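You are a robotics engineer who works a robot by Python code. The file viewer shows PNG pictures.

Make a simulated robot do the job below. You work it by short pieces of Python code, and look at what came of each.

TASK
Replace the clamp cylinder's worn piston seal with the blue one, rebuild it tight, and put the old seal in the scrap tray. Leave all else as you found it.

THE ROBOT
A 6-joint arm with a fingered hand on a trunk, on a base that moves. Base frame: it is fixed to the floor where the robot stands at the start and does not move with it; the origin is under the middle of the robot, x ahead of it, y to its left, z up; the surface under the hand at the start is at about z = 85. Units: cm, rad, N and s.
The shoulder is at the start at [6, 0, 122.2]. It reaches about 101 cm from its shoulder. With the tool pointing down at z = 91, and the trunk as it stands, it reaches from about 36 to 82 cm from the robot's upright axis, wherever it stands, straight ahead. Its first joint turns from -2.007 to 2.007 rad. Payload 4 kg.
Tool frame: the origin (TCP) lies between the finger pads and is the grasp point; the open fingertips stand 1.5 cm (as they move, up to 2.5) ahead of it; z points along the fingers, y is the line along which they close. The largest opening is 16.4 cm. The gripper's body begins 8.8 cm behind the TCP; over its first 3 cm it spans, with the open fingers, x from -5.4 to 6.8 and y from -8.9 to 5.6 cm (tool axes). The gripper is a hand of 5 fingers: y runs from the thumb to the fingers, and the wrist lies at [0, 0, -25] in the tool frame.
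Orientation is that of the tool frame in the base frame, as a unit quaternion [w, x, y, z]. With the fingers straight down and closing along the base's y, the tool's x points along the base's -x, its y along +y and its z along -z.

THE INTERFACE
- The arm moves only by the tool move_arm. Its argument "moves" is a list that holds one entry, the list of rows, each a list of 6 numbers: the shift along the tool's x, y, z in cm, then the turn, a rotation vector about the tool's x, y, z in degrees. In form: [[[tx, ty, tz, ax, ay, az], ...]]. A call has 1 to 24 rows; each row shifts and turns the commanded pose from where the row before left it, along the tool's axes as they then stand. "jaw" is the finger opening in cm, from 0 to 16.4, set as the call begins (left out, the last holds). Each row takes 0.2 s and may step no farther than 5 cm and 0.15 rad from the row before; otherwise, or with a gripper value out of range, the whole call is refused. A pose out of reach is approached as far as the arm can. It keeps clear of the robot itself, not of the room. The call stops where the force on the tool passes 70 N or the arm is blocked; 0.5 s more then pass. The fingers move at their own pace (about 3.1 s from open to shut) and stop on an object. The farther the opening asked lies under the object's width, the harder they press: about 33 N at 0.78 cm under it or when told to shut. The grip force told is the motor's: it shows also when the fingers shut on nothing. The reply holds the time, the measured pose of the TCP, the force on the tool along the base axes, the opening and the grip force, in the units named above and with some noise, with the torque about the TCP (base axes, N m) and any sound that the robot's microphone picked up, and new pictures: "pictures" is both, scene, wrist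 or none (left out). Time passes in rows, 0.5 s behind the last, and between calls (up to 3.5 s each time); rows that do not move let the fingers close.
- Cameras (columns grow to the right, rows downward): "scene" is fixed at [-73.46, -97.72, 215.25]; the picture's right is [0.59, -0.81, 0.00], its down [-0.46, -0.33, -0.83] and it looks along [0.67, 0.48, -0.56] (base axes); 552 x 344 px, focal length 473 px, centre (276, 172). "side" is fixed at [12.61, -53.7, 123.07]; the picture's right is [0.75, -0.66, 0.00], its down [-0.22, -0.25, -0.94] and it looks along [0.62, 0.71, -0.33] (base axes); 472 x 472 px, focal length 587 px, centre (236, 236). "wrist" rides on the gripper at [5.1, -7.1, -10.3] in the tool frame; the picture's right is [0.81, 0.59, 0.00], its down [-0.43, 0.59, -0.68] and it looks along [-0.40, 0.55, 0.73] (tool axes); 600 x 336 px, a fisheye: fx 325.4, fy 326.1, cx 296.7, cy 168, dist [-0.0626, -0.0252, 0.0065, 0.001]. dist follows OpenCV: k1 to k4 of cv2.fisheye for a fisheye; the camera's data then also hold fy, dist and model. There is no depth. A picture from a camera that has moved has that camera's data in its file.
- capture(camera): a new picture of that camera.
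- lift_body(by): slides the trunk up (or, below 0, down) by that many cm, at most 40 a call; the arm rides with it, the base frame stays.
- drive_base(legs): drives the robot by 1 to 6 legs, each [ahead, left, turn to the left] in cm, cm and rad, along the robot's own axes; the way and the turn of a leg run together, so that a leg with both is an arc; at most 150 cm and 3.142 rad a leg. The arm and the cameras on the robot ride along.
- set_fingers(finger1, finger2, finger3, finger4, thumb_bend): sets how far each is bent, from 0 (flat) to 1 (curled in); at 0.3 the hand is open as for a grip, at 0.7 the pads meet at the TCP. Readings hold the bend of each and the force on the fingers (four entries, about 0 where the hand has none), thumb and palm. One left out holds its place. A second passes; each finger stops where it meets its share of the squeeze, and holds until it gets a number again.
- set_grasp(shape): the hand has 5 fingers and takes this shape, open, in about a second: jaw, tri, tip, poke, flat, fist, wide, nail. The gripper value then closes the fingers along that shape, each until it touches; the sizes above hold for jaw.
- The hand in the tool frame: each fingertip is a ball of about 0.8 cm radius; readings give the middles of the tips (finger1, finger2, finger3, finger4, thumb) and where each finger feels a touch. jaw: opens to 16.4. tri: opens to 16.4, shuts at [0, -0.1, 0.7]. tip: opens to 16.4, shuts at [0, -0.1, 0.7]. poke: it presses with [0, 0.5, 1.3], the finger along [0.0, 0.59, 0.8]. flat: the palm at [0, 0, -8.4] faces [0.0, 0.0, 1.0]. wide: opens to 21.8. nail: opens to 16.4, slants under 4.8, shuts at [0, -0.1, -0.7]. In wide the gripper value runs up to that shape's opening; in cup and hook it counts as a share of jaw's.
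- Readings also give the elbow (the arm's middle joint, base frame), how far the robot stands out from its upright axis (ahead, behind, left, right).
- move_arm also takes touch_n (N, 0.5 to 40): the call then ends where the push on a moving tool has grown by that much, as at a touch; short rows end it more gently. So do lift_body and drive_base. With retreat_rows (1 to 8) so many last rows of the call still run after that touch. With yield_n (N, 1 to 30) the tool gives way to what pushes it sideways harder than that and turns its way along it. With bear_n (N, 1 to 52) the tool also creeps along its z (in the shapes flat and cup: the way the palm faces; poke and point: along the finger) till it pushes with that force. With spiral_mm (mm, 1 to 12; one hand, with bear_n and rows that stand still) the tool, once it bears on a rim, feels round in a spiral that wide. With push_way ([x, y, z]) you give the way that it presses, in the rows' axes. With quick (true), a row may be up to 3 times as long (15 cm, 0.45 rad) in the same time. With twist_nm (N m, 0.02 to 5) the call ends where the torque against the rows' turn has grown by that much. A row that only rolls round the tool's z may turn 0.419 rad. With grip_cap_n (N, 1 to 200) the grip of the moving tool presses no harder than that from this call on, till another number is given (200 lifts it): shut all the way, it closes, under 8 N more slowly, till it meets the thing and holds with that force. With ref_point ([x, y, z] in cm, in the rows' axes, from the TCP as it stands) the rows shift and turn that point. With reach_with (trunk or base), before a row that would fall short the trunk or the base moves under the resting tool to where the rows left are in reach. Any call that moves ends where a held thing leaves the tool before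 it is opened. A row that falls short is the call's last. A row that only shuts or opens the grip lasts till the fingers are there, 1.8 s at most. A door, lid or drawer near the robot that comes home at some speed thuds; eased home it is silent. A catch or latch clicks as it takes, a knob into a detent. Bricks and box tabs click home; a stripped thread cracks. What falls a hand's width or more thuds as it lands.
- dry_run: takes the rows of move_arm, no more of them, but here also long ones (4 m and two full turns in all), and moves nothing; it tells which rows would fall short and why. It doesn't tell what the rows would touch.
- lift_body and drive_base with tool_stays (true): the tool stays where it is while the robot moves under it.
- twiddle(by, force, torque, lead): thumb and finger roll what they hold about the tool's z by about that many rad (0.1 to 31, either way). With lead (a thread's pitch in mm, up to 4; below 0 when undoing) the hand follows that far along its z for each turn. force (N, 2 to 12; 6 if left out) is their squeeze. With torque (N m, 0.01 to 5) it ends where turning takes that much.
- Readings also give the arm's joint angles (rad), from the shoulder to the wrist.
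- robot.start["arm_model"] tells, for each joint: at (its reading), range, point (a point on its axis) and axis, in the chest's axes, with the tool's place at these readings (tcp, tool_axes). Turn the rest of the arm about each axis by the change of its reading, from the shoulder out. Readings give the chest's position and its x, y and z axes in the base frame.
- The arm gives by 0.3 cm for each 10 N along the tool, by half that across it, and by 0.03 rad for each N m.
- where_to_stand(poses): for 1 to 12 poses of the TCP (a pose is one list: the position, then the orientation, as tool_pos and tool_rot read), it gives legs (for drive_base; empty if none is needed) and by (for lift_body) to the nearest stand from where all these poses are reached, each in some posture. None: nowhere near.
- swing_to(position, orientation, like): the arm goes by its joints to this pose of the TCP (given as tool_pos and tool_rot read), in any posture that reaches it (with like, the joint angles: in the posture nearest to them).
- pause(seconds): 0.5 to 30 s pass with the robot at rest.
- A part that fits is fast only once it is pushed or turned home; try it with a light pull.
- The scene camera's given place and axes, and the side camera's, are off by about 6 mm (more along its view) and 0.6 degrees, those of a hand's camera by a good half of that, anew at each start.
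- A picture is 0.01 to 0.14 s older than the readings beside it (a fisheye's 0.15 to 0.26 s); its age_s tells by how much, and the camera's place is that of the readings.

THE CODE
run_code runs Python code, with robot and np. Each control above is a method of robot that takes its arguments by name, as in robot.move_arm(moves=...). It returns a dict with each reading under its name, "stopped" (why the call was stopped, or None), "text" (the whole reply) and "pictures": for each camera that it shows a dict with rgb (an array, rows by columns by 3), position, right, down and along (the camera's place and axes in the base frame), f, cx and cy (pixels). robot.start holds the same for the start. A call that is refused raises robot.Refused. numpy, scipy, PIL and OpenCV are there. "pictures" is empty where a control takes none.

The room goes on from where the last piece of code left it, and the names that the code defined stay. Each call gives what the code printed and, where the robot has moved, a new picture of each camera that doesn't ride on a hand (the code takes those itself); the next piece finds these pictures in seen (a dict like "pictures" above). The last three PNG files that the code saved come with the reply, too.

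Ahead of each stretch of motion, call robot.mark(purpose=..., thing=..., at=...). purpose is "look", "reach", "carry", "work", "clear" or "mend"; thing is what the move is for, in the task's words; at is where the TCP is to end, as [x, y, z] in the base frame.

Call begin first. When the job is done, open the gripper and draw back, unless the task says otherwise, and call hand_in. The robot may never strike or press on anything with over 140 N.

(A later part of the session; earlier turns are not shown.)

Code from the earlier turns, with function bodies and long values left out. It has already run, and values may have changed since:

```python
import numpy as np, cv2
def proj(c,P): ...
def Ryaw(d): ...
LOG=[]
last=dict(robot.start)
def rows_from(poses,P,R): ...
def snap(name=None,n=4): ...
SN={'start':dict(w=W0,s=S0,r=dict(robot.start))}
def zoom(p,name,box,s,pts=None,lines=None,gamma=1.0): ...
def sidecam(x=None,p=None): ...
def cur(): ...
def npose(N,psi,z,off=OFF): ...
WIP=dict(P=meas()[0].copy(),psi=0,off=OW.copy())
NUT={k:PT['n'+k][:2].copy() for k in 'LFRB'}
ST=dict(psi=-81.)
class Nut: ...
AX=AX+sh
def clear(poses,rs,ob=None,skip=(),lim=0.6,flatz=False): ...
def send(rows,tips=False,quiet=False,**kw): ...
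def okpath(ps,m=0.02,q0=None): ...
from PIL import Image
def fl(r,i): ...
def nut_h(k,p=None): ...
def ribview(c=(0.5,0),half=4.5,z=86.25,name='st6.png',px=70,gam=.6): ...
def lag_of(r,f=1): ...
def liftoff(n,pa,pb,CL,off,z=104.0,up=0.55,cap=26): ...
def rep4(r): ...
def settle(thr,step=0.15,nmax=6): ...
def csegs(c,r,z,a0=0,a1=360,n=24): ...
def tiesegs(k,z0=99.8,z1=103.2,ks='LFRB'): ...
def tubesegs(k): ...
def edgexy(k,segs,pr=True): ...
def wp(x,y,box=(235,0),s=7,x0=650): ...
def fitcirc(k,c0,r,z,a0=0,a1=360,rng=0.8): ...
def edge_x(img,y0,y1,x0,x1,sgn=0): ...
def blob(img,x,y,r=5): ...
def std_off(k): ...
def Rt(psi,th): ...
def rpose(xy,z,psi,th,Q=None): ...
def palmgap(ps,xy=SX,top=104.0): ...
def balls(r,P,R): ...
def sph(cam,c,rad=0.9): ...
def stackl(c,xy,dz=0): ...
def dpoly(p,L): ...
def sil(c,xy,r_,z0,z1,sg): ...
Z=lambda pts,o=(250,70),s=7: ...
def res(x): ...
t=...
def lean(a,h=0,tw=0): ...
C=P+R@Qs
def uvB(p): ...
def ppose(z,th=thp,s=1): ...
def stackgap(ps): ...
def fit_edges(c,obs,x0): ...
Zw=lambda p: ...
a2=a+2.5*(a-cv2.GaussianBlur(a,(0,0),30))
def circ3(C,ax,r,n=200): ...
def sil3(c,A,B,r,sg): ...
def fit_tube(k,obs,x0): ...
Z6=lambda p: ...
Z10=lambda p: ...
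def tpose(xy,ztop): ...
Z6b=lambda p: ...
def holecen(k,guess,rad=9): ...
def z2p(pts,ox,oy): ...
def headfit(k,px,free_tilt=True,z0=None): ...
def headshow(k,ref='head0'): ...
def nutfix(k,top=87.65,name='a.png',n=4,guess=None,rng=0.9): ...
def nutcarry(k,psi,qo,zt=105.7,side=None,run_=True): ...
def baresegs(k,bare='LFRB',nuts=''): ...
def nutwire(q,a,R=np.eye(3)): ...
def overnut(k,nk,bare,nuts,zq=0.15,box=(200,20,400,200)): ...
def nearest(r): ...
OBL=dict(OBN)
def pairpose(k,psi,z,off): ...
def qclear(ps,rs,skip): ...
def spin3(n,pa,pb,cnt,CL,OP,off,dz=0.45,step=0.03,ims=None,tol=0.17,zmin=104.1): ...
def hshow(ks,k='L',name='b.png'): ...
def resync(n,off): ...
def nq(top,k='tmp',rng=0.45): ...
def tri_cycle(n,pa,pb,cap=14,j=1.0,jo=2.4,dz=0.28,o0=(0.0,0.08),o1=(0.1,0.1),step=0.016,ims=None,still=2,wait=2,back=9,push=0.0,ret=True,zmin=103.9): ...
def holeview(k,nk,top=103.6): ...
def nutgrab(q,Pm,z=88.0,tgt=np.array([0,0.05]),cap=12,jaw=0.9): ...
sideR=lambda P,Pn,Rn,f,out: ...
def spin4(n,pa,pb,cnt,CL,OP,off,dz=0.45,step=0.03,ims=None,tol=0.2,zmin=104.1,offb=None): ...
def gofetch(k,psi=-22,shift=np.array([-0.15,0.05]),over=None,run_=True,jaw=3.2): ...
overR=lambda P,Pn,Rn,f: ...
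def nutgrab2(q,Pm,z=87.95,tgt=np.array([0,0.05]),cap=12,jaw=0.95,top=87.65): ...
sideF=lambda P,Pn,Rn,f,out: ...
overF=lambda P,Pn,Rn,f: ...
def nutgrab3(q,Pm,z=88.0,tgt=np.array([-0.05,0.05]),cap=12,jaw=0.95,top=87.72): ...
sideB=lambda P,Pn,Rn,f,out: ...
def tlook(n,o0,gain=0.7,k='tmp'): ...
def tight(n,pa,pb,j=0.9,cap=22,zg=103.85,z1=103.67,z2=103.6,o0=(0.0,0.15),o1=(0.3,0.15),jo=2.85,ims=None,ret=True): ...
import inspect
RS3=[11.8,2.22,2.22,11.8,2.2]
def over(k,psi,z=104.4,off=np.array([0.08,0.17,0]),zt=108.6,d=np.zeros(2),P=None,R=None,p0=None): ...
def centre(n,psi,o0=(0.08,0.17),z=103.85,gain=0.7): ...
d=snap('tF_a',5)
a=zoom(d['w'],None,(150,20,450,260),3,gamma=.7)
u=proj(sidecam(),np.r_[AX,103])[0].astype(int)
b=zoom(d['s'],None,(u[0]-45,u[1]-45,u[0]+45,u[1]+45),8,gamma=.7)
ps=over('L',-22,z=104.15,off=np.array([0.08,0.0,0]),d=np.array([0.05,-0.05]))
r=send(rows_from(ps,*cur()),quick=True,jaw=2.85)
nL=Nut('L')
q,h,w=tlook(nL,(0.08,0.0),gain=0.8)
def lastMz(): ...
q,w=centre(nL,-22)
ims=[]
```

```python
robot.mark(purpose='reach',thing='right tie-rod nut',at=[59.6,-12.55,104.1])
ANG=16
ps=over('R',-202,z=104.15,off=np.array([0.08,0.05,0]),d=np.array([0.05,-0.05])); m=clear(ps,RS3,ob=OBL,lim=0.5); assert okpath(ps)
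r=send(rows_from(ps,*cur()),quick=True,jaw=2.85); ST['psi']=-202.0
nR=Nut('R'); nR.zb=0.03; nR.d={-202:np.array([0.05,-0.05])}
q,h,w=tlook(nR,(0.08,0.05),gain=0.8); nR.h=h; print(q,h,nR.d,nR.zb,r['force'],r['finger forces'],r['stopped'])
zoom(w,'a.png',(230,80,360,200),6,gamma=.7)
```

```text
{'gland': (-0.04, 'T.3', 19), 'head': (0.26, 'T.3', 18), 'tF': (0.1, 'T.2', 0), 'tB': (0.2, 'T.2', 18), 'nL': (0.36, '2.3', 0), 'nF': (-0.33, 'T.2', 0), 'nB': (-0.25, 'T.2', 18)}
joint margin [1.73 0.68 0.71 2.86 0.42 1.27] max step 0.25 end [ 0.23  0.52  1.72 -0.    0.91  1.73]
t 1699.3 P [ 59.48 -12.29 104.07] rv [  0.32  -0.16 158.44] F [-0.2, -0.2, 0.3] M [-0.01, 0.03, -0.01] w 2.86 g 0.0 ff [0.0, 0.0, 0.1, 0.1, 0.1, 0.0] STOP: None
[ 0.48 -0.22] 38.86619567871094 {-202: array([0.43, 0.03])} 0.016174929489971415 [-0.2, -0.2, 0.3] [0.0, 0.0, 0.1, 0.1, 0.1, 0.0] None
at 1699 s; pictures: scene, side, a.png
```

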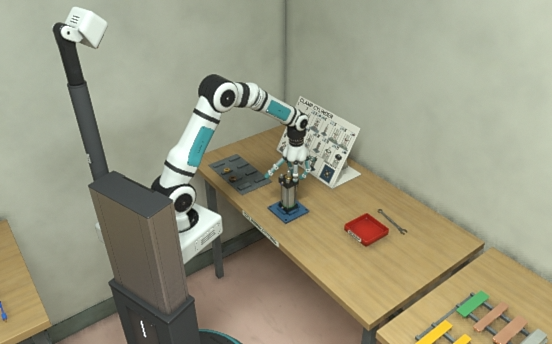

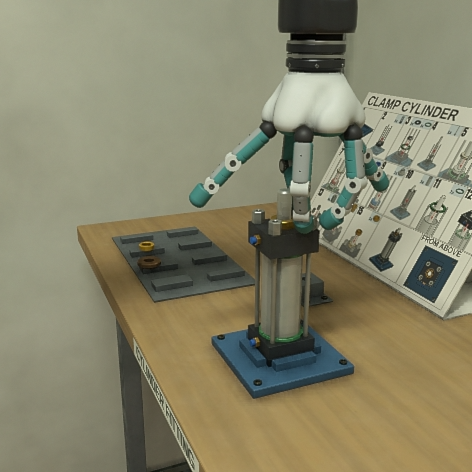

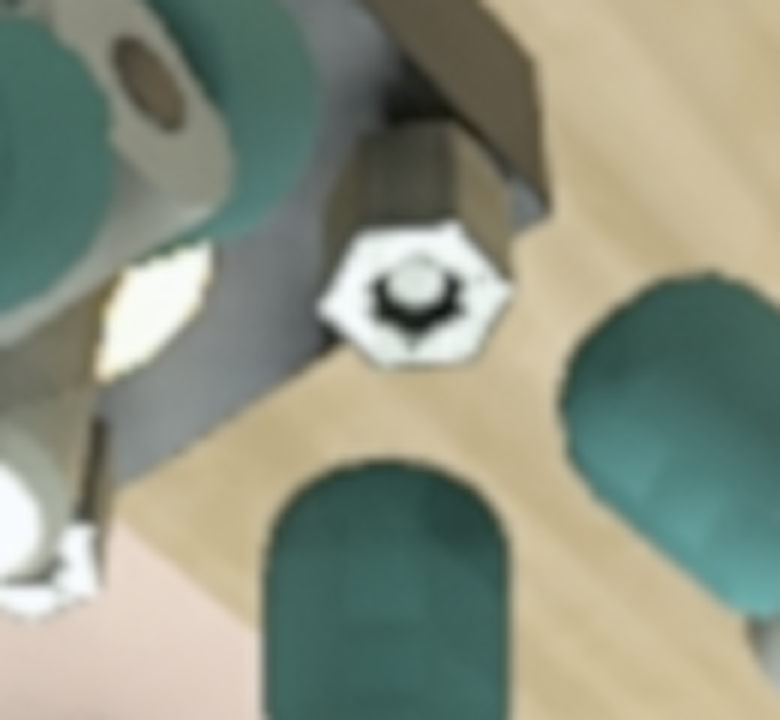

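```python
robot.mark(purpose='work',thing='right tie-rod nut, tightening',at=[59.9,-12.4,103.7])
q,w=centre(nR,-202); ims=[]
if q is not None and np.linalg.norm(q-[0.08,0.17])<0.15:
    for i in range(3):
        g=tight(nR,-202,-272,o0=(0.08,0.17),o1=(0.33,0.15),ims=ims)
        if g=='stop' or g is None or g<6 or lastMz()>0.22: break
    Image.fromarray(np.hstack(ims)).save('a.png')
else: zoom(w,'a.png',(230,80,360,200),6,gamma=.7)
```

```text
centre [0.  0.3] 39.71308135986328 {-202: array([ 0.35, -0.03])} 0.04 [-0.9, -0.6, 0.8] [0.0, 0.1, 0.0, 0.0, 1.5, 0.0] None
R 1 t 1702.2 w 1.12 F [-2.3, -2.2, 3.0] Mz 0.04 ff [3.4, 9.2, 5.6] lag -0.07 -0.12 rho 0.91 1.07 0.83 hex 51 gain 49 q [ 0.1  -0.01] open [0.0, 0.1, 0.0]    
R 2 t 1706.0 w 1.58 F [-3.0, -0.5, 0.4] Mz 0.17 ff [13.5, 19.3, 13.6] lag -0.56 -0.40 rho 1.29 1.06 0.82 hex 15 gain 36 q [0.03 0.2 ] open [0.0, 0.0, 0.7]    
R 3 t 1710.8 w 1.68 F [-2.4, -2.6, 1.8] Mz 0.17 ff [13.3, 15.4, 14.0] lag -0.55 -0.31 rho 1.23 1.21 0.72 hex 25 gain 49 q [0.15 0.12] open [0.0, 0.0, 0.0]
at 1713 s; pictures: scene, side, a.png
```

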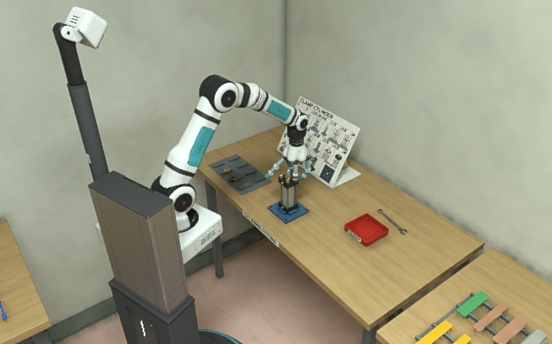

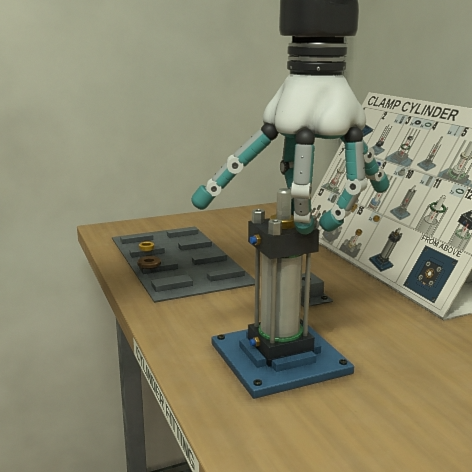

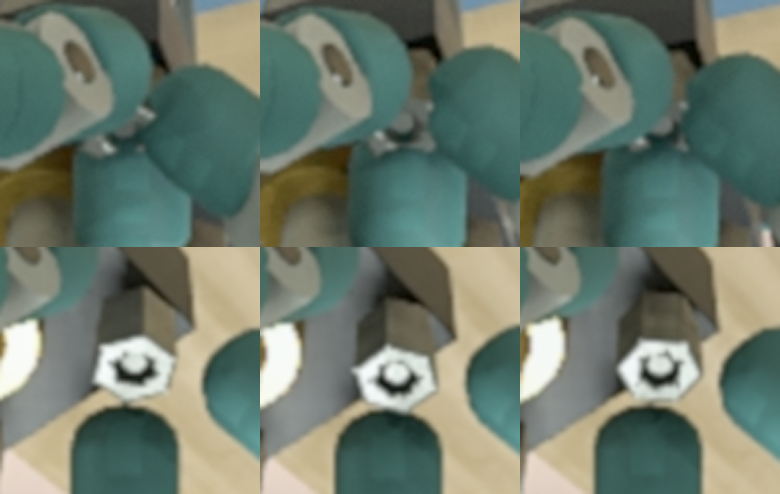

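```python
ims=[]
for i in range(2):
    g=tight(nR,-202,-272,o0=(0.08,0.17),o1=(0.33,0.15),ims=ims)
    if g=='stop' or g is None or g<6 or lastMz()>0.24: break
Image.fromarray(np.hstack(ims)).save('a.png')
```

```text
R 4 t 1715.2 w 1.61 F [-2.0, -2.0, 2.3] Mz 0.12 ff [12.2, 14.7, 16.7] lag -0.46 -0.55 rho 1.09 1.32 0.99 hex 9 gain 17 q [0.03 0.22] open [0.1, 0.1, 0.5]    
R 5 t 1719.7 w 1.63 F [0.3, -5.5, 8.1] Mz 0.04 ff [0.0, 0.0, 0.0] lag -0.02 -0.11 rho 0.53 0.99 0.41 hex 9 gain 0 q [-0.1  0.2] open [0.0, 0.1, 0.0]
at 1722 s; pictures: scene, side, a.png
```

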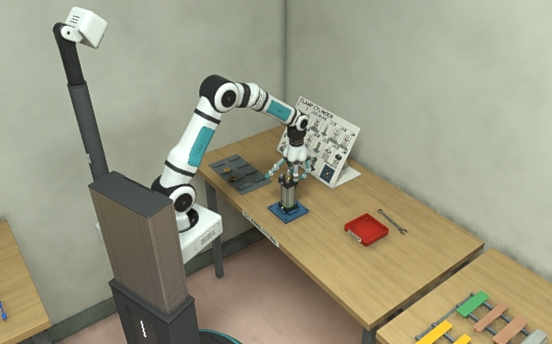

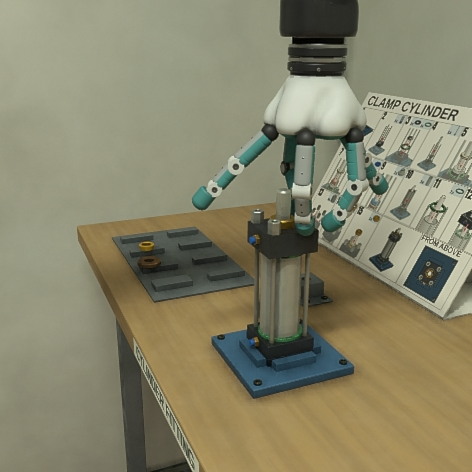

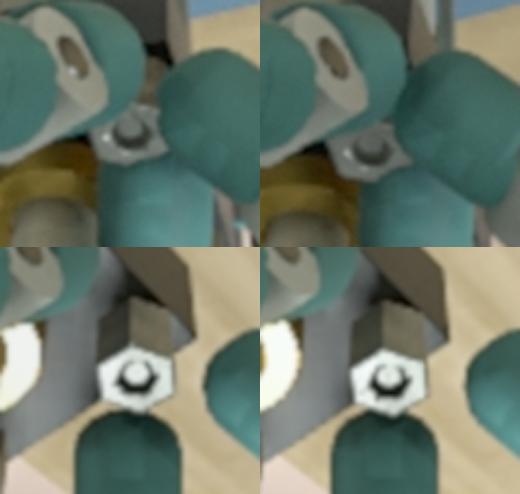

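```python
robot.mark(purpose='work',thing='right tie-rod nut, tightening',at=[59.9,-12.4,103.7])
O0=np.array([0.08,0.17,0]); c=nR.at(-202); nR.at(-232)
ps=[npose(c,p,103.85-nR.zb,O0) for p in (-210,-224,-232,-232,-232)]
r=send(rows_from(ps,*cur()),quick=True); ST['psi']=-232.0
q,h,w=tlook(nR,O0[:2]); nR.h=h; print(q,h,nR.d,nR.zb,r['finger forces'])
d=SN['tmp']; u=proj(sidecam(),np.r_[AX,95])[0].astype(int)
Image.fromarray(np.hstack([zoom(w,None,(230,80,360,200),6,gamma=.7),zoom(d['s'],None,(u[0]-60,u[1]-120,u[0]+60,u[1]+120),3,gamma=.7)])).save('a.png')
```

```text
t 1722.8 P [ 59.88 -12.24 103.78] rv [  0.    -0.29 128.3 ] F [-0.5, -0.9, 0.2] M [-0.01, 0.0, 0.01] w 2.89 g 0.0 ff [0.0, 0.1, 0.0, 0.0, 0.0, 0.0] STOP: None
   extra {'mean force': [0.08, -0.13, 0.05]}
[0.11 0.22] 7.220733642578125 {-202: array([0.27, 0.1 ]), -232: array([0.25, 0.06])} 0.16831565663570378 [0.0, 0.1, 0.0, 0.0, 0.0, 0.0]
at 1723 s; pictures: scene, side, a.png
```

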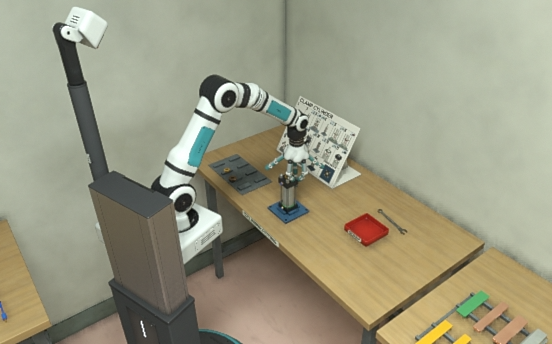

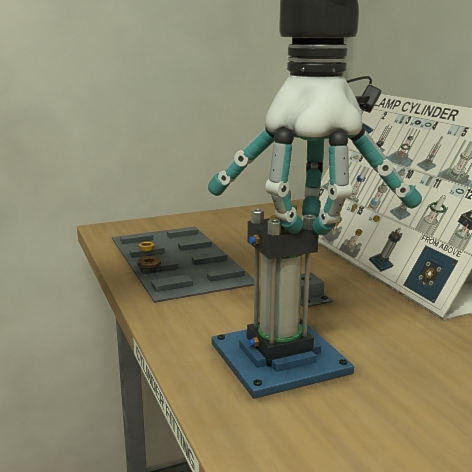

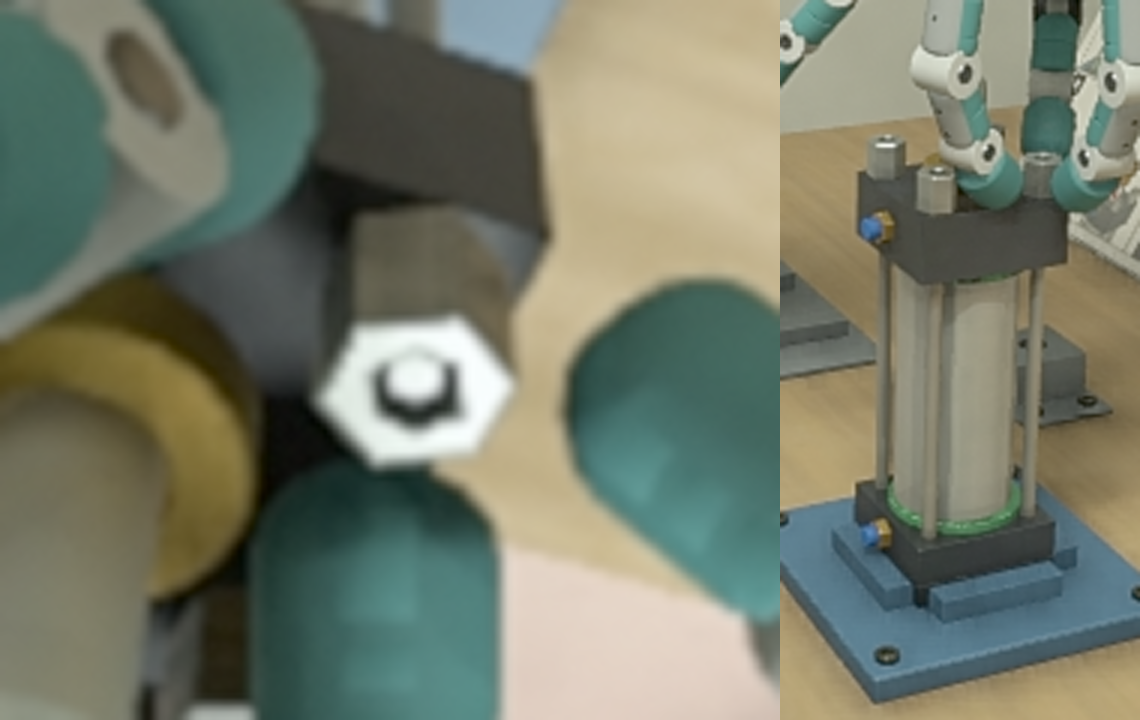

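```python
ims=[]
g=tight(nR,-232,-272,o0=(0.08,0.17),o1=(0.25,0.15),ims=ims,cap=24)
Image.fromarray(np.hstack(ims)).save('a.png')
```

```text
R 6 t 1725.3 w 1.66 F [-2.5, -2.8, 1.8] Mz 0.13 ff [13.4, 19.6, 17.7] lag -0.62 -0.57 rho 1.27 1.16 0.96 hex 8 gain -1 q [0.21 0.12] open [0.0, 0.0, 0.0]
at 1727 s; pictures: scene, side, a.png
```

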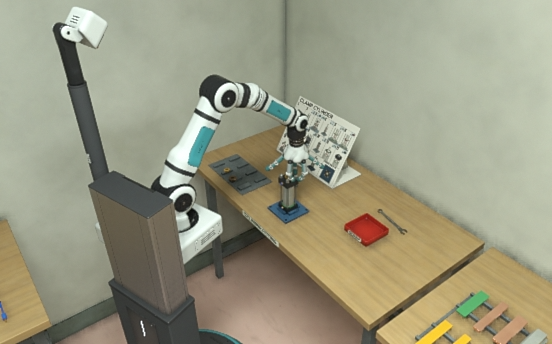

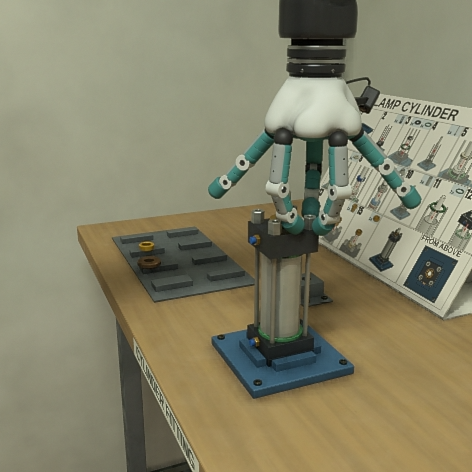

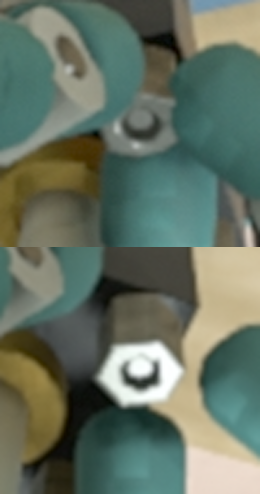

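```python
ANG=17
ps=over('R',-57,z=104.15,off=np.array([0.08,0.17,0]),d=np.array([0.2,-0.1])); m=clear(ps,RS3,ob=OBL,lim=0.5); print(okpath(ps))
for p in (-100,-110,-120,-127):
    clear([npose(NUT['R'],p,103.6,np.array([.33,.15,0]))],[11.8,1.3,1.3,11.8,1.3],ob=OBL,skip=('nR','tR'),lim=0.5)
print('ref')
clear([npose(NUT['R'],-272,103.6,np.array([.33,.15,0]))],[11.8,1.3,1.3,11.8,1.3],ob=OBL,skip=('nR','tR'),lim=0.5)
```

```text
{'gland': (0.08, '2.3', 18), 'head': (0.26, '2.3', 18), 'tB': (0.39, '2.2', 18), 'nF': (0.38, '3.2', 0), 'nR': (0.49, '3.3', 0), 'nB': (-0.11, '2.2', 17)}
joint margin [1.72 0.77 0.85 2.86 0.4  0.75] max step 0.27 end [ 0.23  0.52  1.71 -0.    0.91 -0.81]
True
{'gland': (0.35, 'T.3', 0), 'head': (-0.18, 'T.3', 0), 'nF': (0.17, 'T.1', 0)}
{'gland': (0.04, 'T.2', 0), 'head': (-0.18, 'T.3', 0), 'tF': (0.49, 'T.1', 0), 'nF': (-0.01, 'T.1', 0)}
{'rod': (0.27, 'T.2', 0), 'gland': (-0.3, 'T.2', 0), 'head': (-0.18, 'T.3', 0), 'tF': (0.49, 'T.1', 0), 'nF': (-0.01, 'T.1', 0)}
{'rod': (-0.06, 'T.1', 0), 'gland': (-0.51, 'T.2', 0), 'head': (-0.18, 'T.3', 0), 'nF': (0.11, 'T.1', 0)}
ref
{'rod': (-0.79, '3.1', 0), 'gland': (-0.96, '3.3', 0), 'head': (-0.18, '3.3', 0)}
at 1727 s; pictures: none, as the robot has not moved
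```

```python
robot.mark(purpose='work',thing='right tie-rod nut, tightening',at=[59.7,-12.7,103.7])
r=send(rows_from(ps,*cur()),quick=True,jaw=2.85); ST['psi']=-57.0
nR=Nut('R'); nR.zb=0.03; nR.d={-57:np.array([0.2,-0.1])}
q,h,w=tlook(nR,(0.08,0.17),gain=0.8); nR.h=h; print(q,h,nR.d,nR.zb,r['force'],r['finger forces'],r['stopped'])
zoom(w,'a.png',(230,80,360,200),6,gamma=.7)
```

```text
t 1731.1 P [ 59.67 -12.82 104.26] rv [ -0.12   0.12 -56.72] F [0.0, -0.5, -0.7] M [0.02, -0.02, 0.04] w 3.0 g 0.1 ff [0.0, 0.1, 0.0, 0.0, 0.0, 0.0] STOP: None
[ 0.31 -0.03] 8.587966918945312 {-57: array([-0.03, -0.04])} 0.05610457637431455 [0.0, -0.5, -0.7] [0.0, 0.1, 0.0, 0.0, 0.0, 0.0] None
at 1731 s; pictures: scene, side, a.png
```

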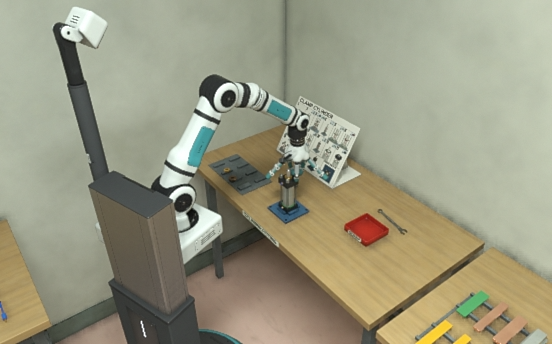

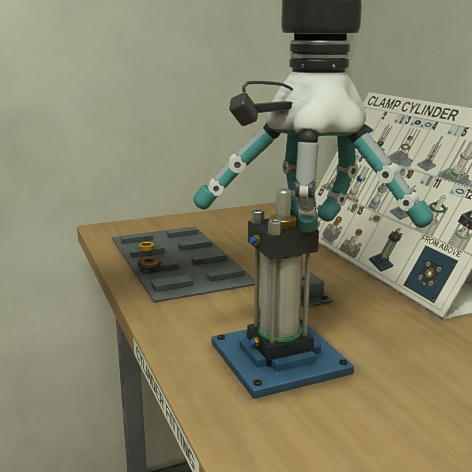

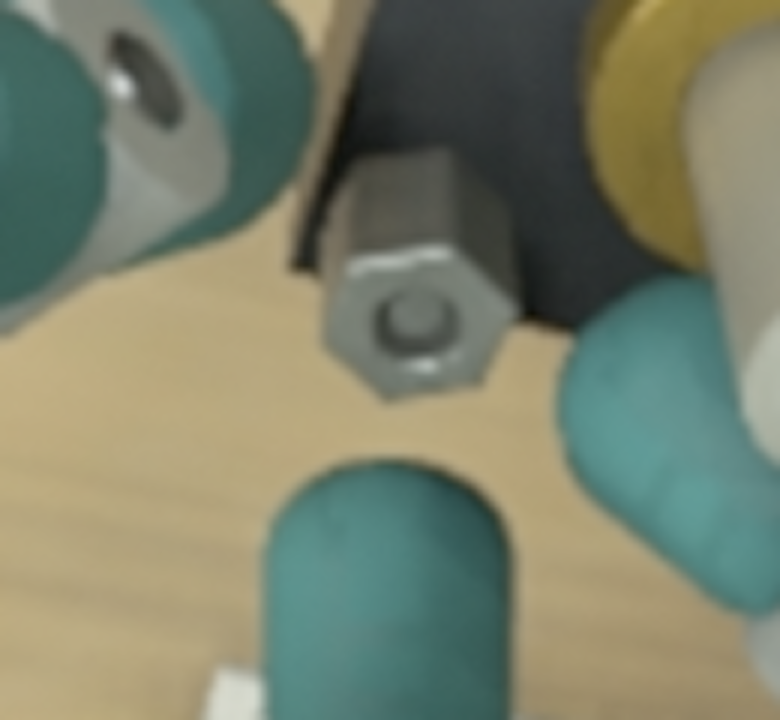

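```python
q,w=centre(nR,-57,o0=(0.1,0.17),z=103.95); ims=[]
if q is not None and np.linalg.norm(q-[0.1,0.17])<0.14:
    g=tight(nR,-57,-127,o0=(0.1,0.17),o1=(0.33,0.15),ims=ims,zg=103.9); Image.fromarray(np.hstack(ims)).save('a.png')
    print([ (l if isinstance(l,dict) else l[-1])['touch'] for l in LOG[-2:]])
else: zoom(w,'a.png',(230,80,360,200),6,gamma=.7)
```

```text
centre [0.15 0.07] 7.673133850097656 {-57: array([-0.11, -0.04])} 0.13 [0.6, -0.1, -0.3] [0.0, 0.0, 0.0, 0.1, 0.0, 0.1] None
R 1 t 1733.7 w 1.68 F [2.6, 1.5, 2.5] Mz 0.17 ff [17.8, 11.3, 17.4] lag -0.91 -0.41 rho 1.38 1.23 0.82 hex 55 gain 13 q [0.   0.04] open [2.6, 0.0, 0.0]    
[[None, [0.99, 0.53, 0.46], [-0.12, 0.9, 0.36], None, [0.18, -0.35, 0.2]], [None, [1.82, 1.28, 1.03], None, None, None]]
at 1736 s; pictures: scene, side, a.png
```

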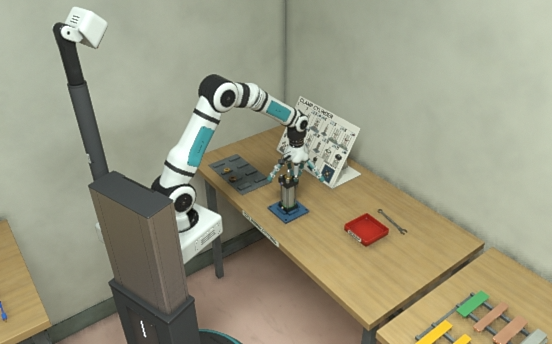

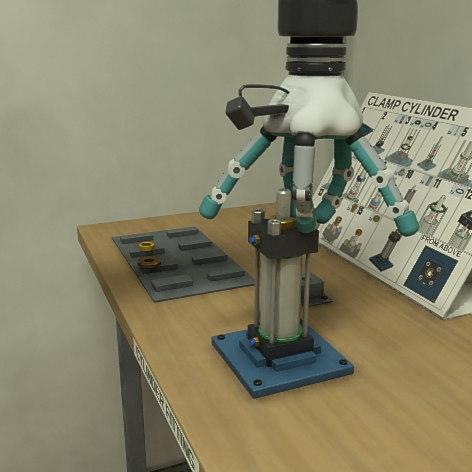

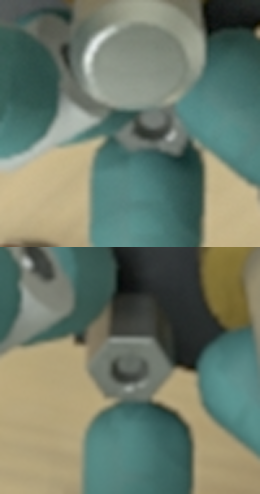

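```python
n=0
for l in LOG:
    rr=l if isinstance(l,dict) else l[-1]
    try:
        if rr['time_s']<700 and 103<rr['tool_pos'][2]<104.6 and rr['moment'][2]<-0.085 and rr['grip_width']<2.6:
            print(rr['time_s'],np.round(rr['tool_pos'],1),'w',rr['grip_width'],'Mz',rr['moment'][2],'F',rr['force'],[rr['finger forces'][i] for i in (1,2,4)],'lag %.2f %.2f'%(fl(rr,1)[1],fl(rr,2)[1]),'j6',rr['joint angles'][-1]); n+=1
    except Exception as e: pass
print(n,len(LOG),(LOG[0] if isinstance(LOG[0],dict) else LOG[0][-1])['time_s'])
```

```text
259.6 [ 60.8  -8.3 103.9] w 0.0 Mz -0.13 F [-1.3, -3.7, 5.4] [0.0, 0.0, 7.4] lag 0.86 -0.53 j6 0.253
424.6 [ 59.4 -12.5 103.8] w 0.33 Mz -0.16 F [-0.6, 3.0, 1.3] [10.3, 19.4, 26.5] lag -0.04 0.82 j6 -0.84
446.1 [ 59.4 -12.4 104. ] w 1.52 Mz -0.09 F [-0.6, -0.9, 1.6] [12.6, 13.5, 22.2] lag 0.30 0.28 j6 -0.435
446.9 [ 59.6 -12.4 104.4] w 1.55 Mz -0.1 F [1.0, -1.6, 8.3] [17.0, 19.9, 31.5] lag 0.30 0.49 j6 -0.838
452.1 [ 59.5 -12.4 103.7] w 1.41 Mz -0.13 F [2.0, -2.7, 4.1] [12.7, 10.9, 15.6] lag 0.36 0.34 j6 -0.784
453.0 [ 59.5 -12.4 103.7] w 1.33 Mz -0.26 F [1.9, -2.3, 4.4] [17.4, 13.4, 14.5] lag 0.06 0.47 j6 -1.101
457.7 [ 59.3 -12.3 103.6] w 1.75 Mz -0.11 F [-1.5, 2.0, 4.1] [14.6, 15.4, 25.6] lag 0.23 0.23 j6 -1.07
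481.2 [ 55.7 -11.  103.8] w 1.64 Mz -0.11 F [0.9, -1.9, 0.1] [8.2, 13.0, 15.0] lag 0.27 0.51 j6 1.094
497.6 [ 55.5 -10.9 103.7] w 1.25 Mz -0.29 F [-2.4, -2.7, 3.8] [25.9, 13.1, 14.1] lag 0.43 0.79 j6 0.344
507.8 [ 55.6 -10.9 103.6] w 1.69 Mz -0.18 F [-2.4, -3.0, 5.6] [21.8, 15.1, 17.2] lag 0.15 0.36 j6 0.417
519.2 [ 59.2 -12.4 103.6] w 1.78 Mz -0.18 F [2.4, -0.4, 3.0] [21.1, 10.0, 17.0] lag 0.53 0.25 j6 -1.243
534.9 [ 61.1  -8.7 103.7] w 1.63 Mz -0.11 F [1.0, 3.0, 1.5] [14.5, 10.4, 17.6] lag 0.59 0.51 j6 -2.751
12 1137 0.9
at 1736 s; pictures: none, as the robot has not moved
```

```python
P0,R0=cur(); O0=np.array([0.1,0.17,0]); c=nR.at(-62)
ps=[npose(c,-62,103.92-nR.zb,O0)]*3
r=send(rows_from(ps,P0,R0),quiet=True); ST['psi']=-62.0
q,h,w=tlook(nR,O0[:2]); nR.h=h; print(q,h,nR.d,r['finger forces'])
ims=[]
if q is not None and np.linalg.norm(q-[0.1,0.17])<0.13:
    g=tight(nR,-62,-135,o0=(0.1,0.17),o1=(0.33,0.15),ims=ims,zg=103.9,cap=26); Image.fromarray(np.hstack(ims)).save('a.png')
    print([ (l if isinstance(l,dict) else l[-1])['touch'] for l in LOG[-2:]])
else: zoom(w,'a.png',(230,80,360,200),6,gamma=.7)
```

```text
[0.13 0.12] 55.65812683105469 {-57: array([-0.15, -0.15]), -62: array([-0.18, -0.15])} [0.0, 3.8, 0.0, 0.0, 0.0, 0.0]
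R 2 t 1739.4 w 1.77 F [2.1, 2.0, 0.2] Mz 0.23 ff [19.5, 14.5, 21.4] lag -0.98 -0.53 rho 1.16 1.22 0.75 hex 53 gain 2 q [0.05 0.29] open [0.3, 0.0, 0.0]    
Traceback (most recent call last):
  File "code420", line 8, in <module>
    print([ (l if isinstance(l,dict) else l[-1])['touch'] for l in LOG[-2:]])
            ~~~~~~~~~~~~~~~~~~~~~~~~~~~~~~~~~~~~^^^^^^^^^
KeyError: 'touch'
at 1742 s; pictures: scene, side, a.png
```

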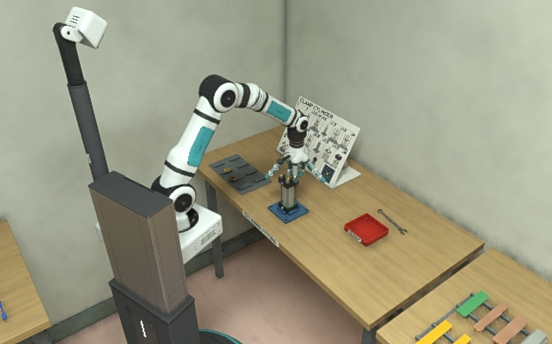

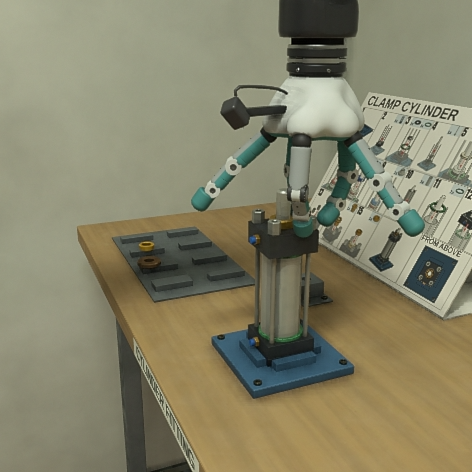

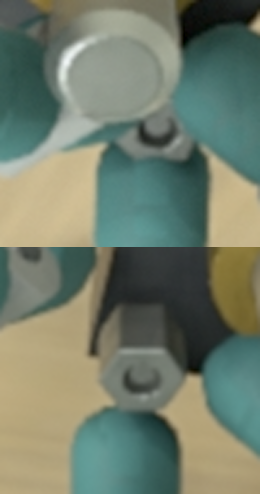

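```python
robot.mark(purpose='reach',thing='front tie-rod nut',at=[55.6,-11.4,104.1])
ANG=15
ps=over('F',63,z=104.1,off=np.array([0.08,0.05,0]),d=np.array([0.25,-0.25])); m=clear(ps,RS3,ob=OBL,lim=0.3); assert okpath(ps)
r=send(rows_from(ps,*cur()),quick=True,jaw=2.85); ST['psi']=63.0
nF=Nut('F'); nF.zb=0.03; nF.d={63:np.array([0.25,-0.25])}
q,h,w=tlook(nF,(0.08,0.05),gain=0.8); nF.h=h; print(q,h,nF.d,nF.zb,r['force'],r['finger forces'],r['stopped'])
zoom(w,'a.png',(230,80,360,200),6,gamma=.7)
```

```text
{'gland': (0.14, '2.3', 0), 'head': (0.21, 'T.3', 16), 'tR': (0.07, 'T.2', 15), 'nR': (-0.44, 'T.2', 16), 'nB': (0.29, '2.2', 0)}
joint margin [1.72 0.67 0.7  2.86 0.42 0.11] max step 0.24 end [ 0.22  0.42  1.87 -0.    0.85 -2.89]
t 1745.1 P [ 55.69 -11.29 104.23] rv [ 0.12  0.   63.25] F [0.8, 0.2, -0.8] M [0.0, 0.02, 0.0] w 2.79 g 0.0 ff [0.0, 0.0, 0.1, 0.1, 0.0, 0.0] STOP: None
[ 0.05 -0.15] 2.9183807373046875 {63: array([ 0.4, -0.3])} 0.04476168303445365 [0.8, 0.2, -0.8] [0.0, 0.0, 0.1, 0.1, 0.0, 0.0] None
at 1745 s; pictures: scene, side, a.png
```

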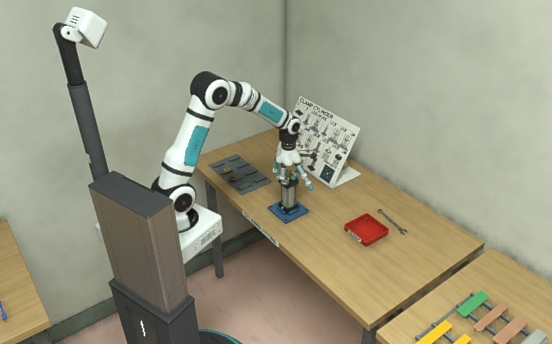

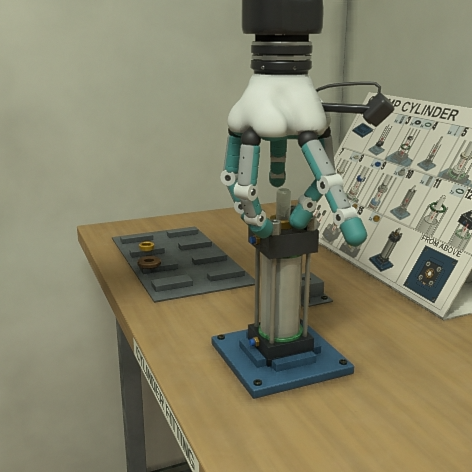

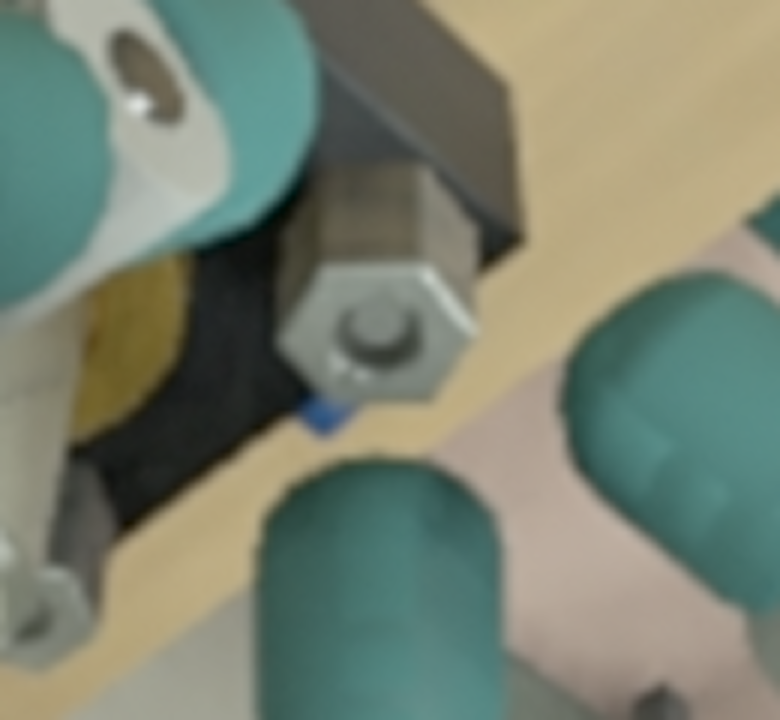

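```python
robot.mark(purpose='work',thing='front tie-rod nut, tightening',at=[55.7,-11.4,103.7])
q,w=centre(nF,63); ims=[]
if q is not None and np.linalg.norm(q-[0.08,0.17])<0.14:
    g=tight(nF,63,-7,o0=(0.08,0.17),o1=(0.33,0.15),ims=ims,cap=24); Image.fromarray(np.hstack(ims)).save('a.png')
else: zoom(w,'a.png',(230,80,360,200),6,gamma=.7)
```

```text
centre [0.03 0.3 ] 2.4999237060546875 {63: array([ 0.34, -0.23])} 0.1 [0.2, -0.1, 0.4] [0.1, 0.1, 0.0, 0.0, 0.8, 0.0] None
F 1 t 1747.9 w 1.56 F [-2.0, 1.5, 1.0] Mz 0.47 ff [16.1, 28.9, 21.6] lag -1.04 -0.75 rho 1.21 0.99 0.69 hex 2 gain 0 q [0.08 0.3 ] open [0.0, 0.0, 0.1]
at 1750 s; pictures: scene, side, a.png
```

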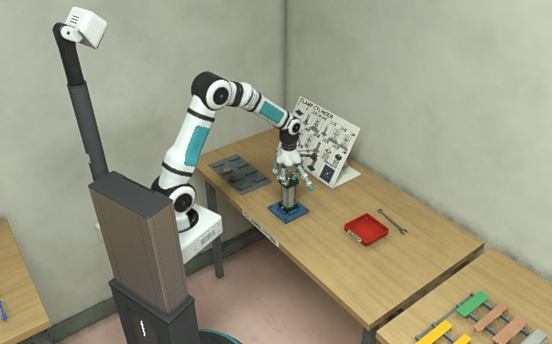

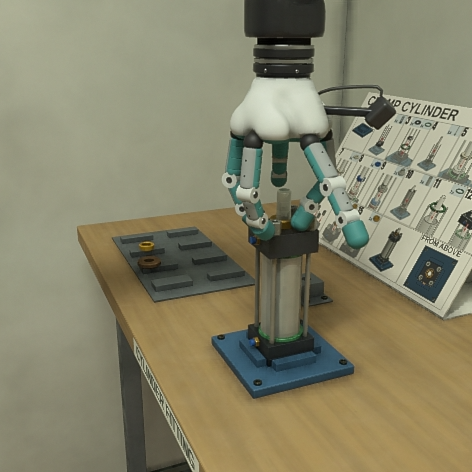

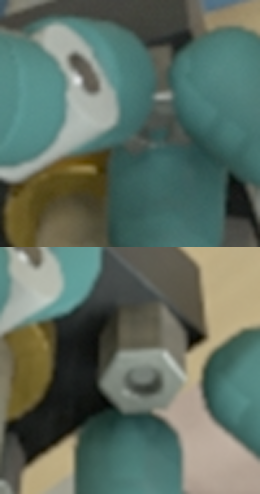

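```python
d=snap('preW',6); S=sidecam(); print(WIP)
u=proj(S,np.r_[WIP[:2],86.9])[0].astype(int)
t=np.linspace(0,2*np.pi,40); C=lambda c,r,z:np.c_[c[0]+r*np.cos(t),c[1]+r*np.sin(t),np.full(40,z)]
a=zoom(d['s'],None,(u[0]-25,u[1]-15,u[0]+25,u[1]+35),12,gamma=.7,lines=[proj(S,C(WIP,1.33,87.3)),proj(S,C((61.1,23.65),1.9,87.0))])
a2=zoom(d['s'],None,(u[0]-25,u[1]-15,u[0]+25,u[1]+35),12,gamma=.7)
u=proj(S,np.r_[AX,104])[0].astype(int)
b=zoom(SN['start']['s'] if 's' in SN['start'] else SN['start']['side'],None,(u[0]-25,u[1]-25,u[0]+25,u[1]+25),12,gamma=.7)
Image.fromarray(np.hstack([a,a2,b])).save('a.png')
print([k for k in SN][80:])
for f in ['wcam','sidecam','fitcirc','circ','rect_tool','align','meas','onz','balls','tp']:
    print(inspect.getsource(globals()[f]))
```

```text
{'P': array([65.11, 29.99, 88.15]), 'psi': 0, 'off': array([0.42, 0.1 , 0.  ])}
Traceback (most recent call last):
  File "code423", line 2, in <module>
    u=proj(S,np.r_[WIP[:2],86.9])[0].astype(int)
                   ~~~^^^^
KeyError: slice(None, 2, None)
at 1750 s; pictures: none, as the robot has not moved
```

```python
d=SN['preW']; S=sidecam(); WP=(WIP['P']+Ryaw(0)@WIP['off'])[:2]; print(WP)
u=proj(S,np.r_[WP,86.9])[0].astype(int)
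t=np.linspace(0,2*np.pi,40); Cc=lambda c,r,z:np.c_[c[0]+r*np.cos(np.linspace(0,2*np.pi,40)),c[1]+r*np.sin(np.linspace(0,2*np.pi,40)),np.full(40,z)]
a=zoom(d['s'],None,(u[0]-25,u[1]-15,u[0]+25,u[1]+35),12,gamma=.7,lines=[proj(S,Cc(WP,1.33,87.2)),proj(S,Cc((61.1,23.65),1.9,87.0))])
a2=zoom(d['s'],None,(u[0]-25,u[1]-15,u[0]+25,u[1]+35),12,gamma=.7)
u=proj(S,np.r_[AX[:2],104])[0].astype(int)
st=SN['start']; print(st.keys())
b=zoom(st['s'] if 's' in st else st['side'],None,(u[0]-25,u[1]-25,u[0]+25,u[1]+25),12,gamma=.7)
Image.fromarray(np.hstack([a,a2,b])).save('a.png')
print([k for k in SN][80:])
```

```text
[64.69 30.09]
dict_keys(['w', 's', 'r', 'tp'])
['R10', 'R11', 'R12', 'R13', 'R14', 'tmp', 'R15', 'R16', 'R17', 'F1', 'F2', 'F3', 'F4', 'F5', 'F6', 'F7', 'head0', 'head1', 'head2', 'head3', 'tube0', 'tube1', 'tube2', 'tube3', 'tube4', 'tube5', 'tube6', 'rod0', 'stack', 'rod1', 'rod2', 'rod3', 'rod4', 'rod5', 'std0', 'std1', 'std2', 'std3', 'sl0', 'sl1', 'sl2', 'sl3', 'sl4', 'sl5', 'fo0', 'fo1', 'fo2', 'fo2b', 'fo3', 'fo4', 'fo5', 'fo6', 'fo7', 'fo8', 'fo9', 'fo10', 'fo11', 'fo12', 'fp0.30', 'fp0.55', 'fp0.80', 'fq0', 'fq1', 'fq2', 'fq3', 'fq4', 'fq5', 'fq6', 'fq7', 'bl0', 'bl1', 'bl2', 'bl3', 'bl4', 'bl5', 'fl0', 'fl1', 'fl2', 'fl3', 'pr0', 'pr1', 'rb0', 'rb1', 'rb2', 'rb3', 'rb4', 'rb5', 'tb0', 'tb1', 'tb2', 'tb3', 'tb4', 'tb5', 'tb6', 'tb7', 'tb8', 'tb9', 'tb10', 'hd0', 'hd0b', 'hd1', 'hd2', 'hd3', 'hd3b', 'hd4', 'hd5', 'hd6', 'hd7', 'hd8', 'nL0', 'nL7', 'nL8', 'nL9', 'nL10', 'nL11', 'nL12', 'nL13', 'nL14', 'nL15', 'nL16', 'nL17', 'nL18', 'nL19', 'tw0', 'tw1', 'nL20', 'nL21', 'pR0', 'pR1', 'nR2', 'nR2b', 'nR2c', 'nR3', 'nR4', 'nR4b', 'nR5', 'nR6', 'nR7', 'nR8', 'nR9', 'nR10', 'pF0', 'pF1', 'pF2', 'nF2', 'nF3', 'nF4', 'nF5', 'nF6', 'pB0', 'pB1', 'nB2', 'nB3', 'nB4', 'nB6',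 'tF_a', 'preW']
at 1750 s; pictures: a.png
```

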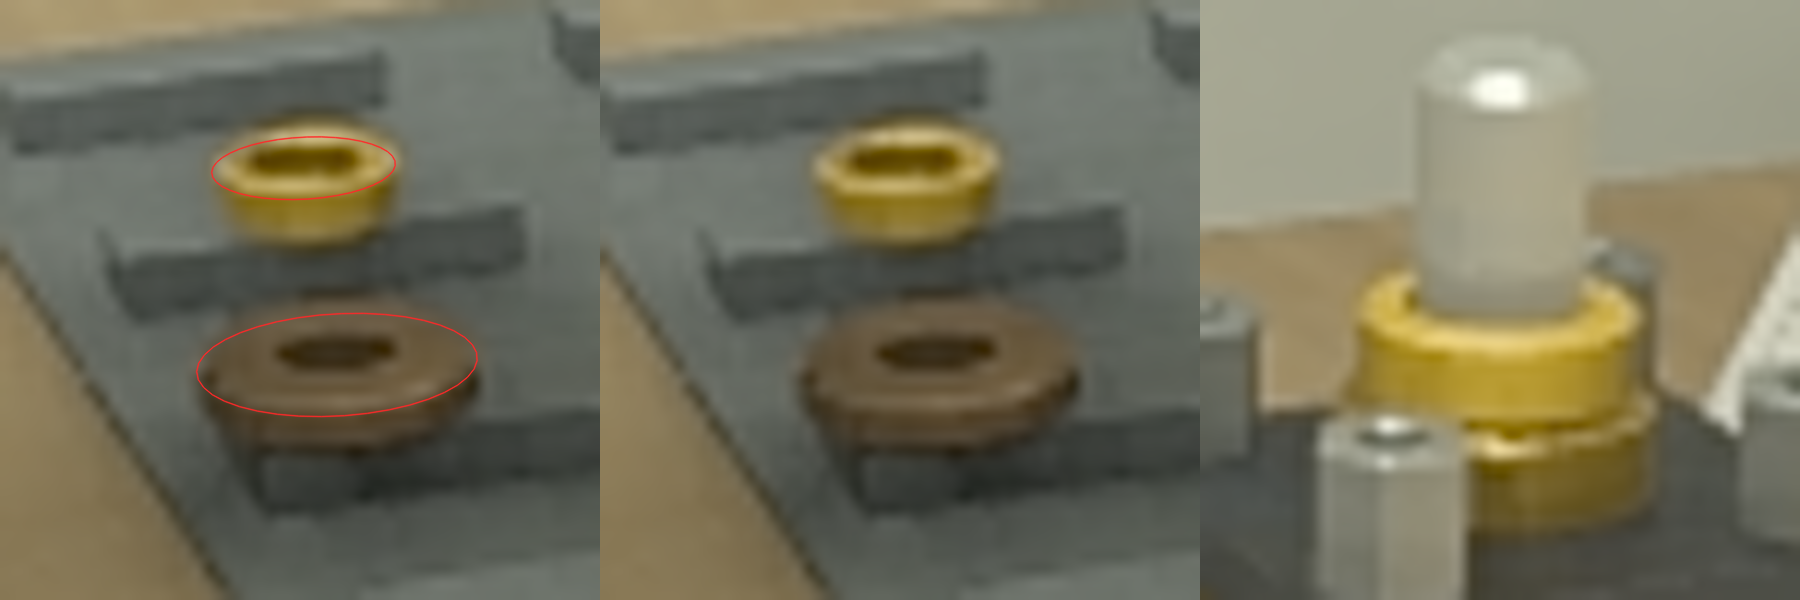

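```python
ims=[]
for k in ['g0','g2','g4','g6','g8','g9','w0','w1','w2']:
    r=SN[k]['r']; print(k,r['time_s'],r['tool_pos'],r['grip_width'],r['force'],r['finger forces'],r['shape'])
    ims.append(zoom(SN[k]['w'],None,(210,70,380,210),3,gamma=.7))
Image.fromarray(np.vstack([np.hstack(ims[i:i+3]) for i in (0,3,6)])).save('a.png')
t0=SN['g0']['r']['time_s']; t1=SN['w2']['r']['time_s']
for l in LOG:
    rr=l if isinstance(l,dict) else l[-1]
    if t0-3<=rr['time_s']<=t1+3: print(rr['time_s'],rr['tool_pos'],rr['grip_width'],rr['force'],[rr['finger forces'][i] for i in (1,2,4)],rr.get('heard') or '')
```

```text
g0 81.1 [58.68, -10.05, 105.68] 10.43 [-0.5, 0.0, 0.4] [0.0, 0.1, 0.0, 0.0, 0.0, 0.1] fingers
g2 85.7 [58.76, -10.37, 103.91] 10.68 [2.0, -2.5, 4.7] [0.0, 0.2, 0.1, 0.1, 0.2, 0.1] fingers
g4 94.8 [58.71, -10.2, 104.15] 10.56 [0.4, 0.4, 0.1] [0.0, 0.1, 0.0, 0.0, 0.0, 0.1] fingers
g6 98.8 [58.74, -10.08, 105.93] 10.73 [-1.0, -0.5, -0.2] [0.1, 1.2, 0.1, 0.1, 1.4, 0.0] fingers
g8 109.7 [58.73, -10.08, 105.94] 3.29 [-0.8, 0.9, 0.3] [0.0, 2.0, 0.1, 0.0, 2.4, 0.0] fingers
g9 113.6 [58.73, -10.06, 105.93] 0.79 [-0.3, -0.7, 0.4] [2.0, 1.5, 1.6, 0.0, 3.0, 0.0] fingers
w0 118.2 [64.88, 29.79, 89.37] 0.78 [0.2, 0.5, -0.2] [2.0, 1.4, 1.9, 0.0, 3.2, 0.0] fingers
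w1 119.9 [65.08, 29.71, 88.6] 0.77 [-0.4, -0.5, -0.4] [1.8, 0.8, 1.5, 0.0, 1.8, 0.1] fingers
w2 124.5 [65.21, 29.86, 88.09] 1.78 [0.9, -0.7, -0.1] [0.0, 0.0, 0.0, 0.0, 0.0, 0.1] fingers
78.4 [56.7, -7.35, 104.15] 10.75 [1.2, -3.0, -3.5] [7.8, 0.1, 9.6] 
79.7 [56.89, -7.23, 104.46] 10.43 [0.1, -0.2, 0.9] [0.1, 0.0, 0.0] 
81.1 [58.68, -10.05, 105.68] 10.43 [-0.5, 0.0, 0.4] [0.1, 0.0, 0.0] 
82.9 [58.77, -10.16, 103.74] 10.5 [-0.4, -0.2, 0.1] [0.1, 0.0, 0.1] 
84.4 [58.68, -10.23, 103.69] 10.49 [-0.8, 0.2, 5.8] [0.1, 0.0, 0.0] 
85.7 [58.76, -10.37, 103.91] 10.68 [2.0, -2.5, 4.7] [0.2, 0.1, 0.2] 
91.8 [58.65, -10.32, 104.2] 10.75 [-2.8, -1.7, 21.6] [6.2, 0.0, 23.3] 
92.7 [58.72, -10.13, 104.29] 10.74 [-1.7, -0.4, 7.7] [2.1, 0.0, 10.2] 
94.0 [58.69, -10.2, 104.12] 10.59 [0.0, 0.7, -0.3] [0.0, 0.0, 0.1] 
94.8 [58.71, -10.2, 104.15] 10.56 [0.4, 0.4, 0.1] [0.1, 0.0, 0.0] 
95.7 [58.72, -10.08, 104.4] 10.56 [-0.4, 0.4, 0.1] [0.1, 0.0, 0.1] 
97.0 [58.75, -10.1, 104.45] 10.68 [-0.9, -0.2, 0.4] [1.1, 0.1, 1.6] 
97.5 [58.73, -10.12, 104.43] 10.71 [-0.8, -0.2, 0.6] [1.4, 0.1, 2.0] 
98.8 [58.74, -10.08, 105.93] 10.73 [-1.0, -0.5, -0.2] [1.2, 0.1, 1.4] 
100.1 [58.74, -10.07, 105.93] 8.99 [0.2, 0.2, -0.2] [1.0, 0.0, 1.1] 
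104.7 [58.74, -10.06, 105.92] 8.9 [-0.1, 0.2, -0.9] [1.0, 0.1, 1.1] 
105.2 [58.74, -10.07, 105.92] 8.9 [-0.3, -0.4, -0.1] [1.0, 0.0, 1.2] 
106.4 [58.73, -10.08, 105.95] 7.42 [0.3, -0.9, 1.8] [1.9, 0.1, 2.3] 
107.4 [58.73, -10.08, 105.94] 6.19 [-0.4, -0.4, -0.2] [1.6, 0.1, 2.2] 
108.4 [58.73, -10.07, 105.93] 4.92 [-0.5, -0.2, 1.1] [1.4, 0.0, 1.8] 
109.7 [58.73, -10.08, 105.94] 3.29 [-0.8, 0.9, 0.3] [2.0, 0.1, 2.4] 
110.6 [58.73, -10.07, 105.94] 2.13 [-0.7, -0.6, 0.2] [1.9, 0.1, 2.2] 
111.5 [58.73, -10.07, 105.93] 1.3 [0.3, 0.2, -0.2] [1.8, 0.1, 2.1] 
112.5 [58.73, -10.06, 105.92] 0.81 [-0.3, 0.2, -0.5] [2.2, 0.1, 2.5] 
113.6 [58.73, -10.06, 105.93] 0.79 [-0.3, -0.7, 0.4] [1.5, 1.6, 3.0] 
118.2 [64.88, 29.79, 89.37] 0.78 [0.2, 0.5, -0.2] [1.4, 1.9, 3.2] 
119.1 [65.15, 29.8, 88.62] 0.79 [-1.5, 0.5, 3.1] [4.5, 1.4, 1.9] 
119.9 [65.08, 29.71, 88.6] 0.77 [-0.4, -0.5, -0.4] [0.8, 1.5, 1.8] 
121.0 [65.15, 29.92, 88.65] 0.75 [0.1, -0.4, 0.2] [0.9, 1.9, 2.4] 
123.3 [65.29, 30.02, 88.19] 0.74 [0.2, -0.1, 1.2] [1.1, 2.1, 2.7] 
124.5 [65.21, 29.86, 88.09] 1.78 [0.9, -0.7, -0.1] [0.0, 0.0, 0.0]
at 1750 s; pictures: a.png
```

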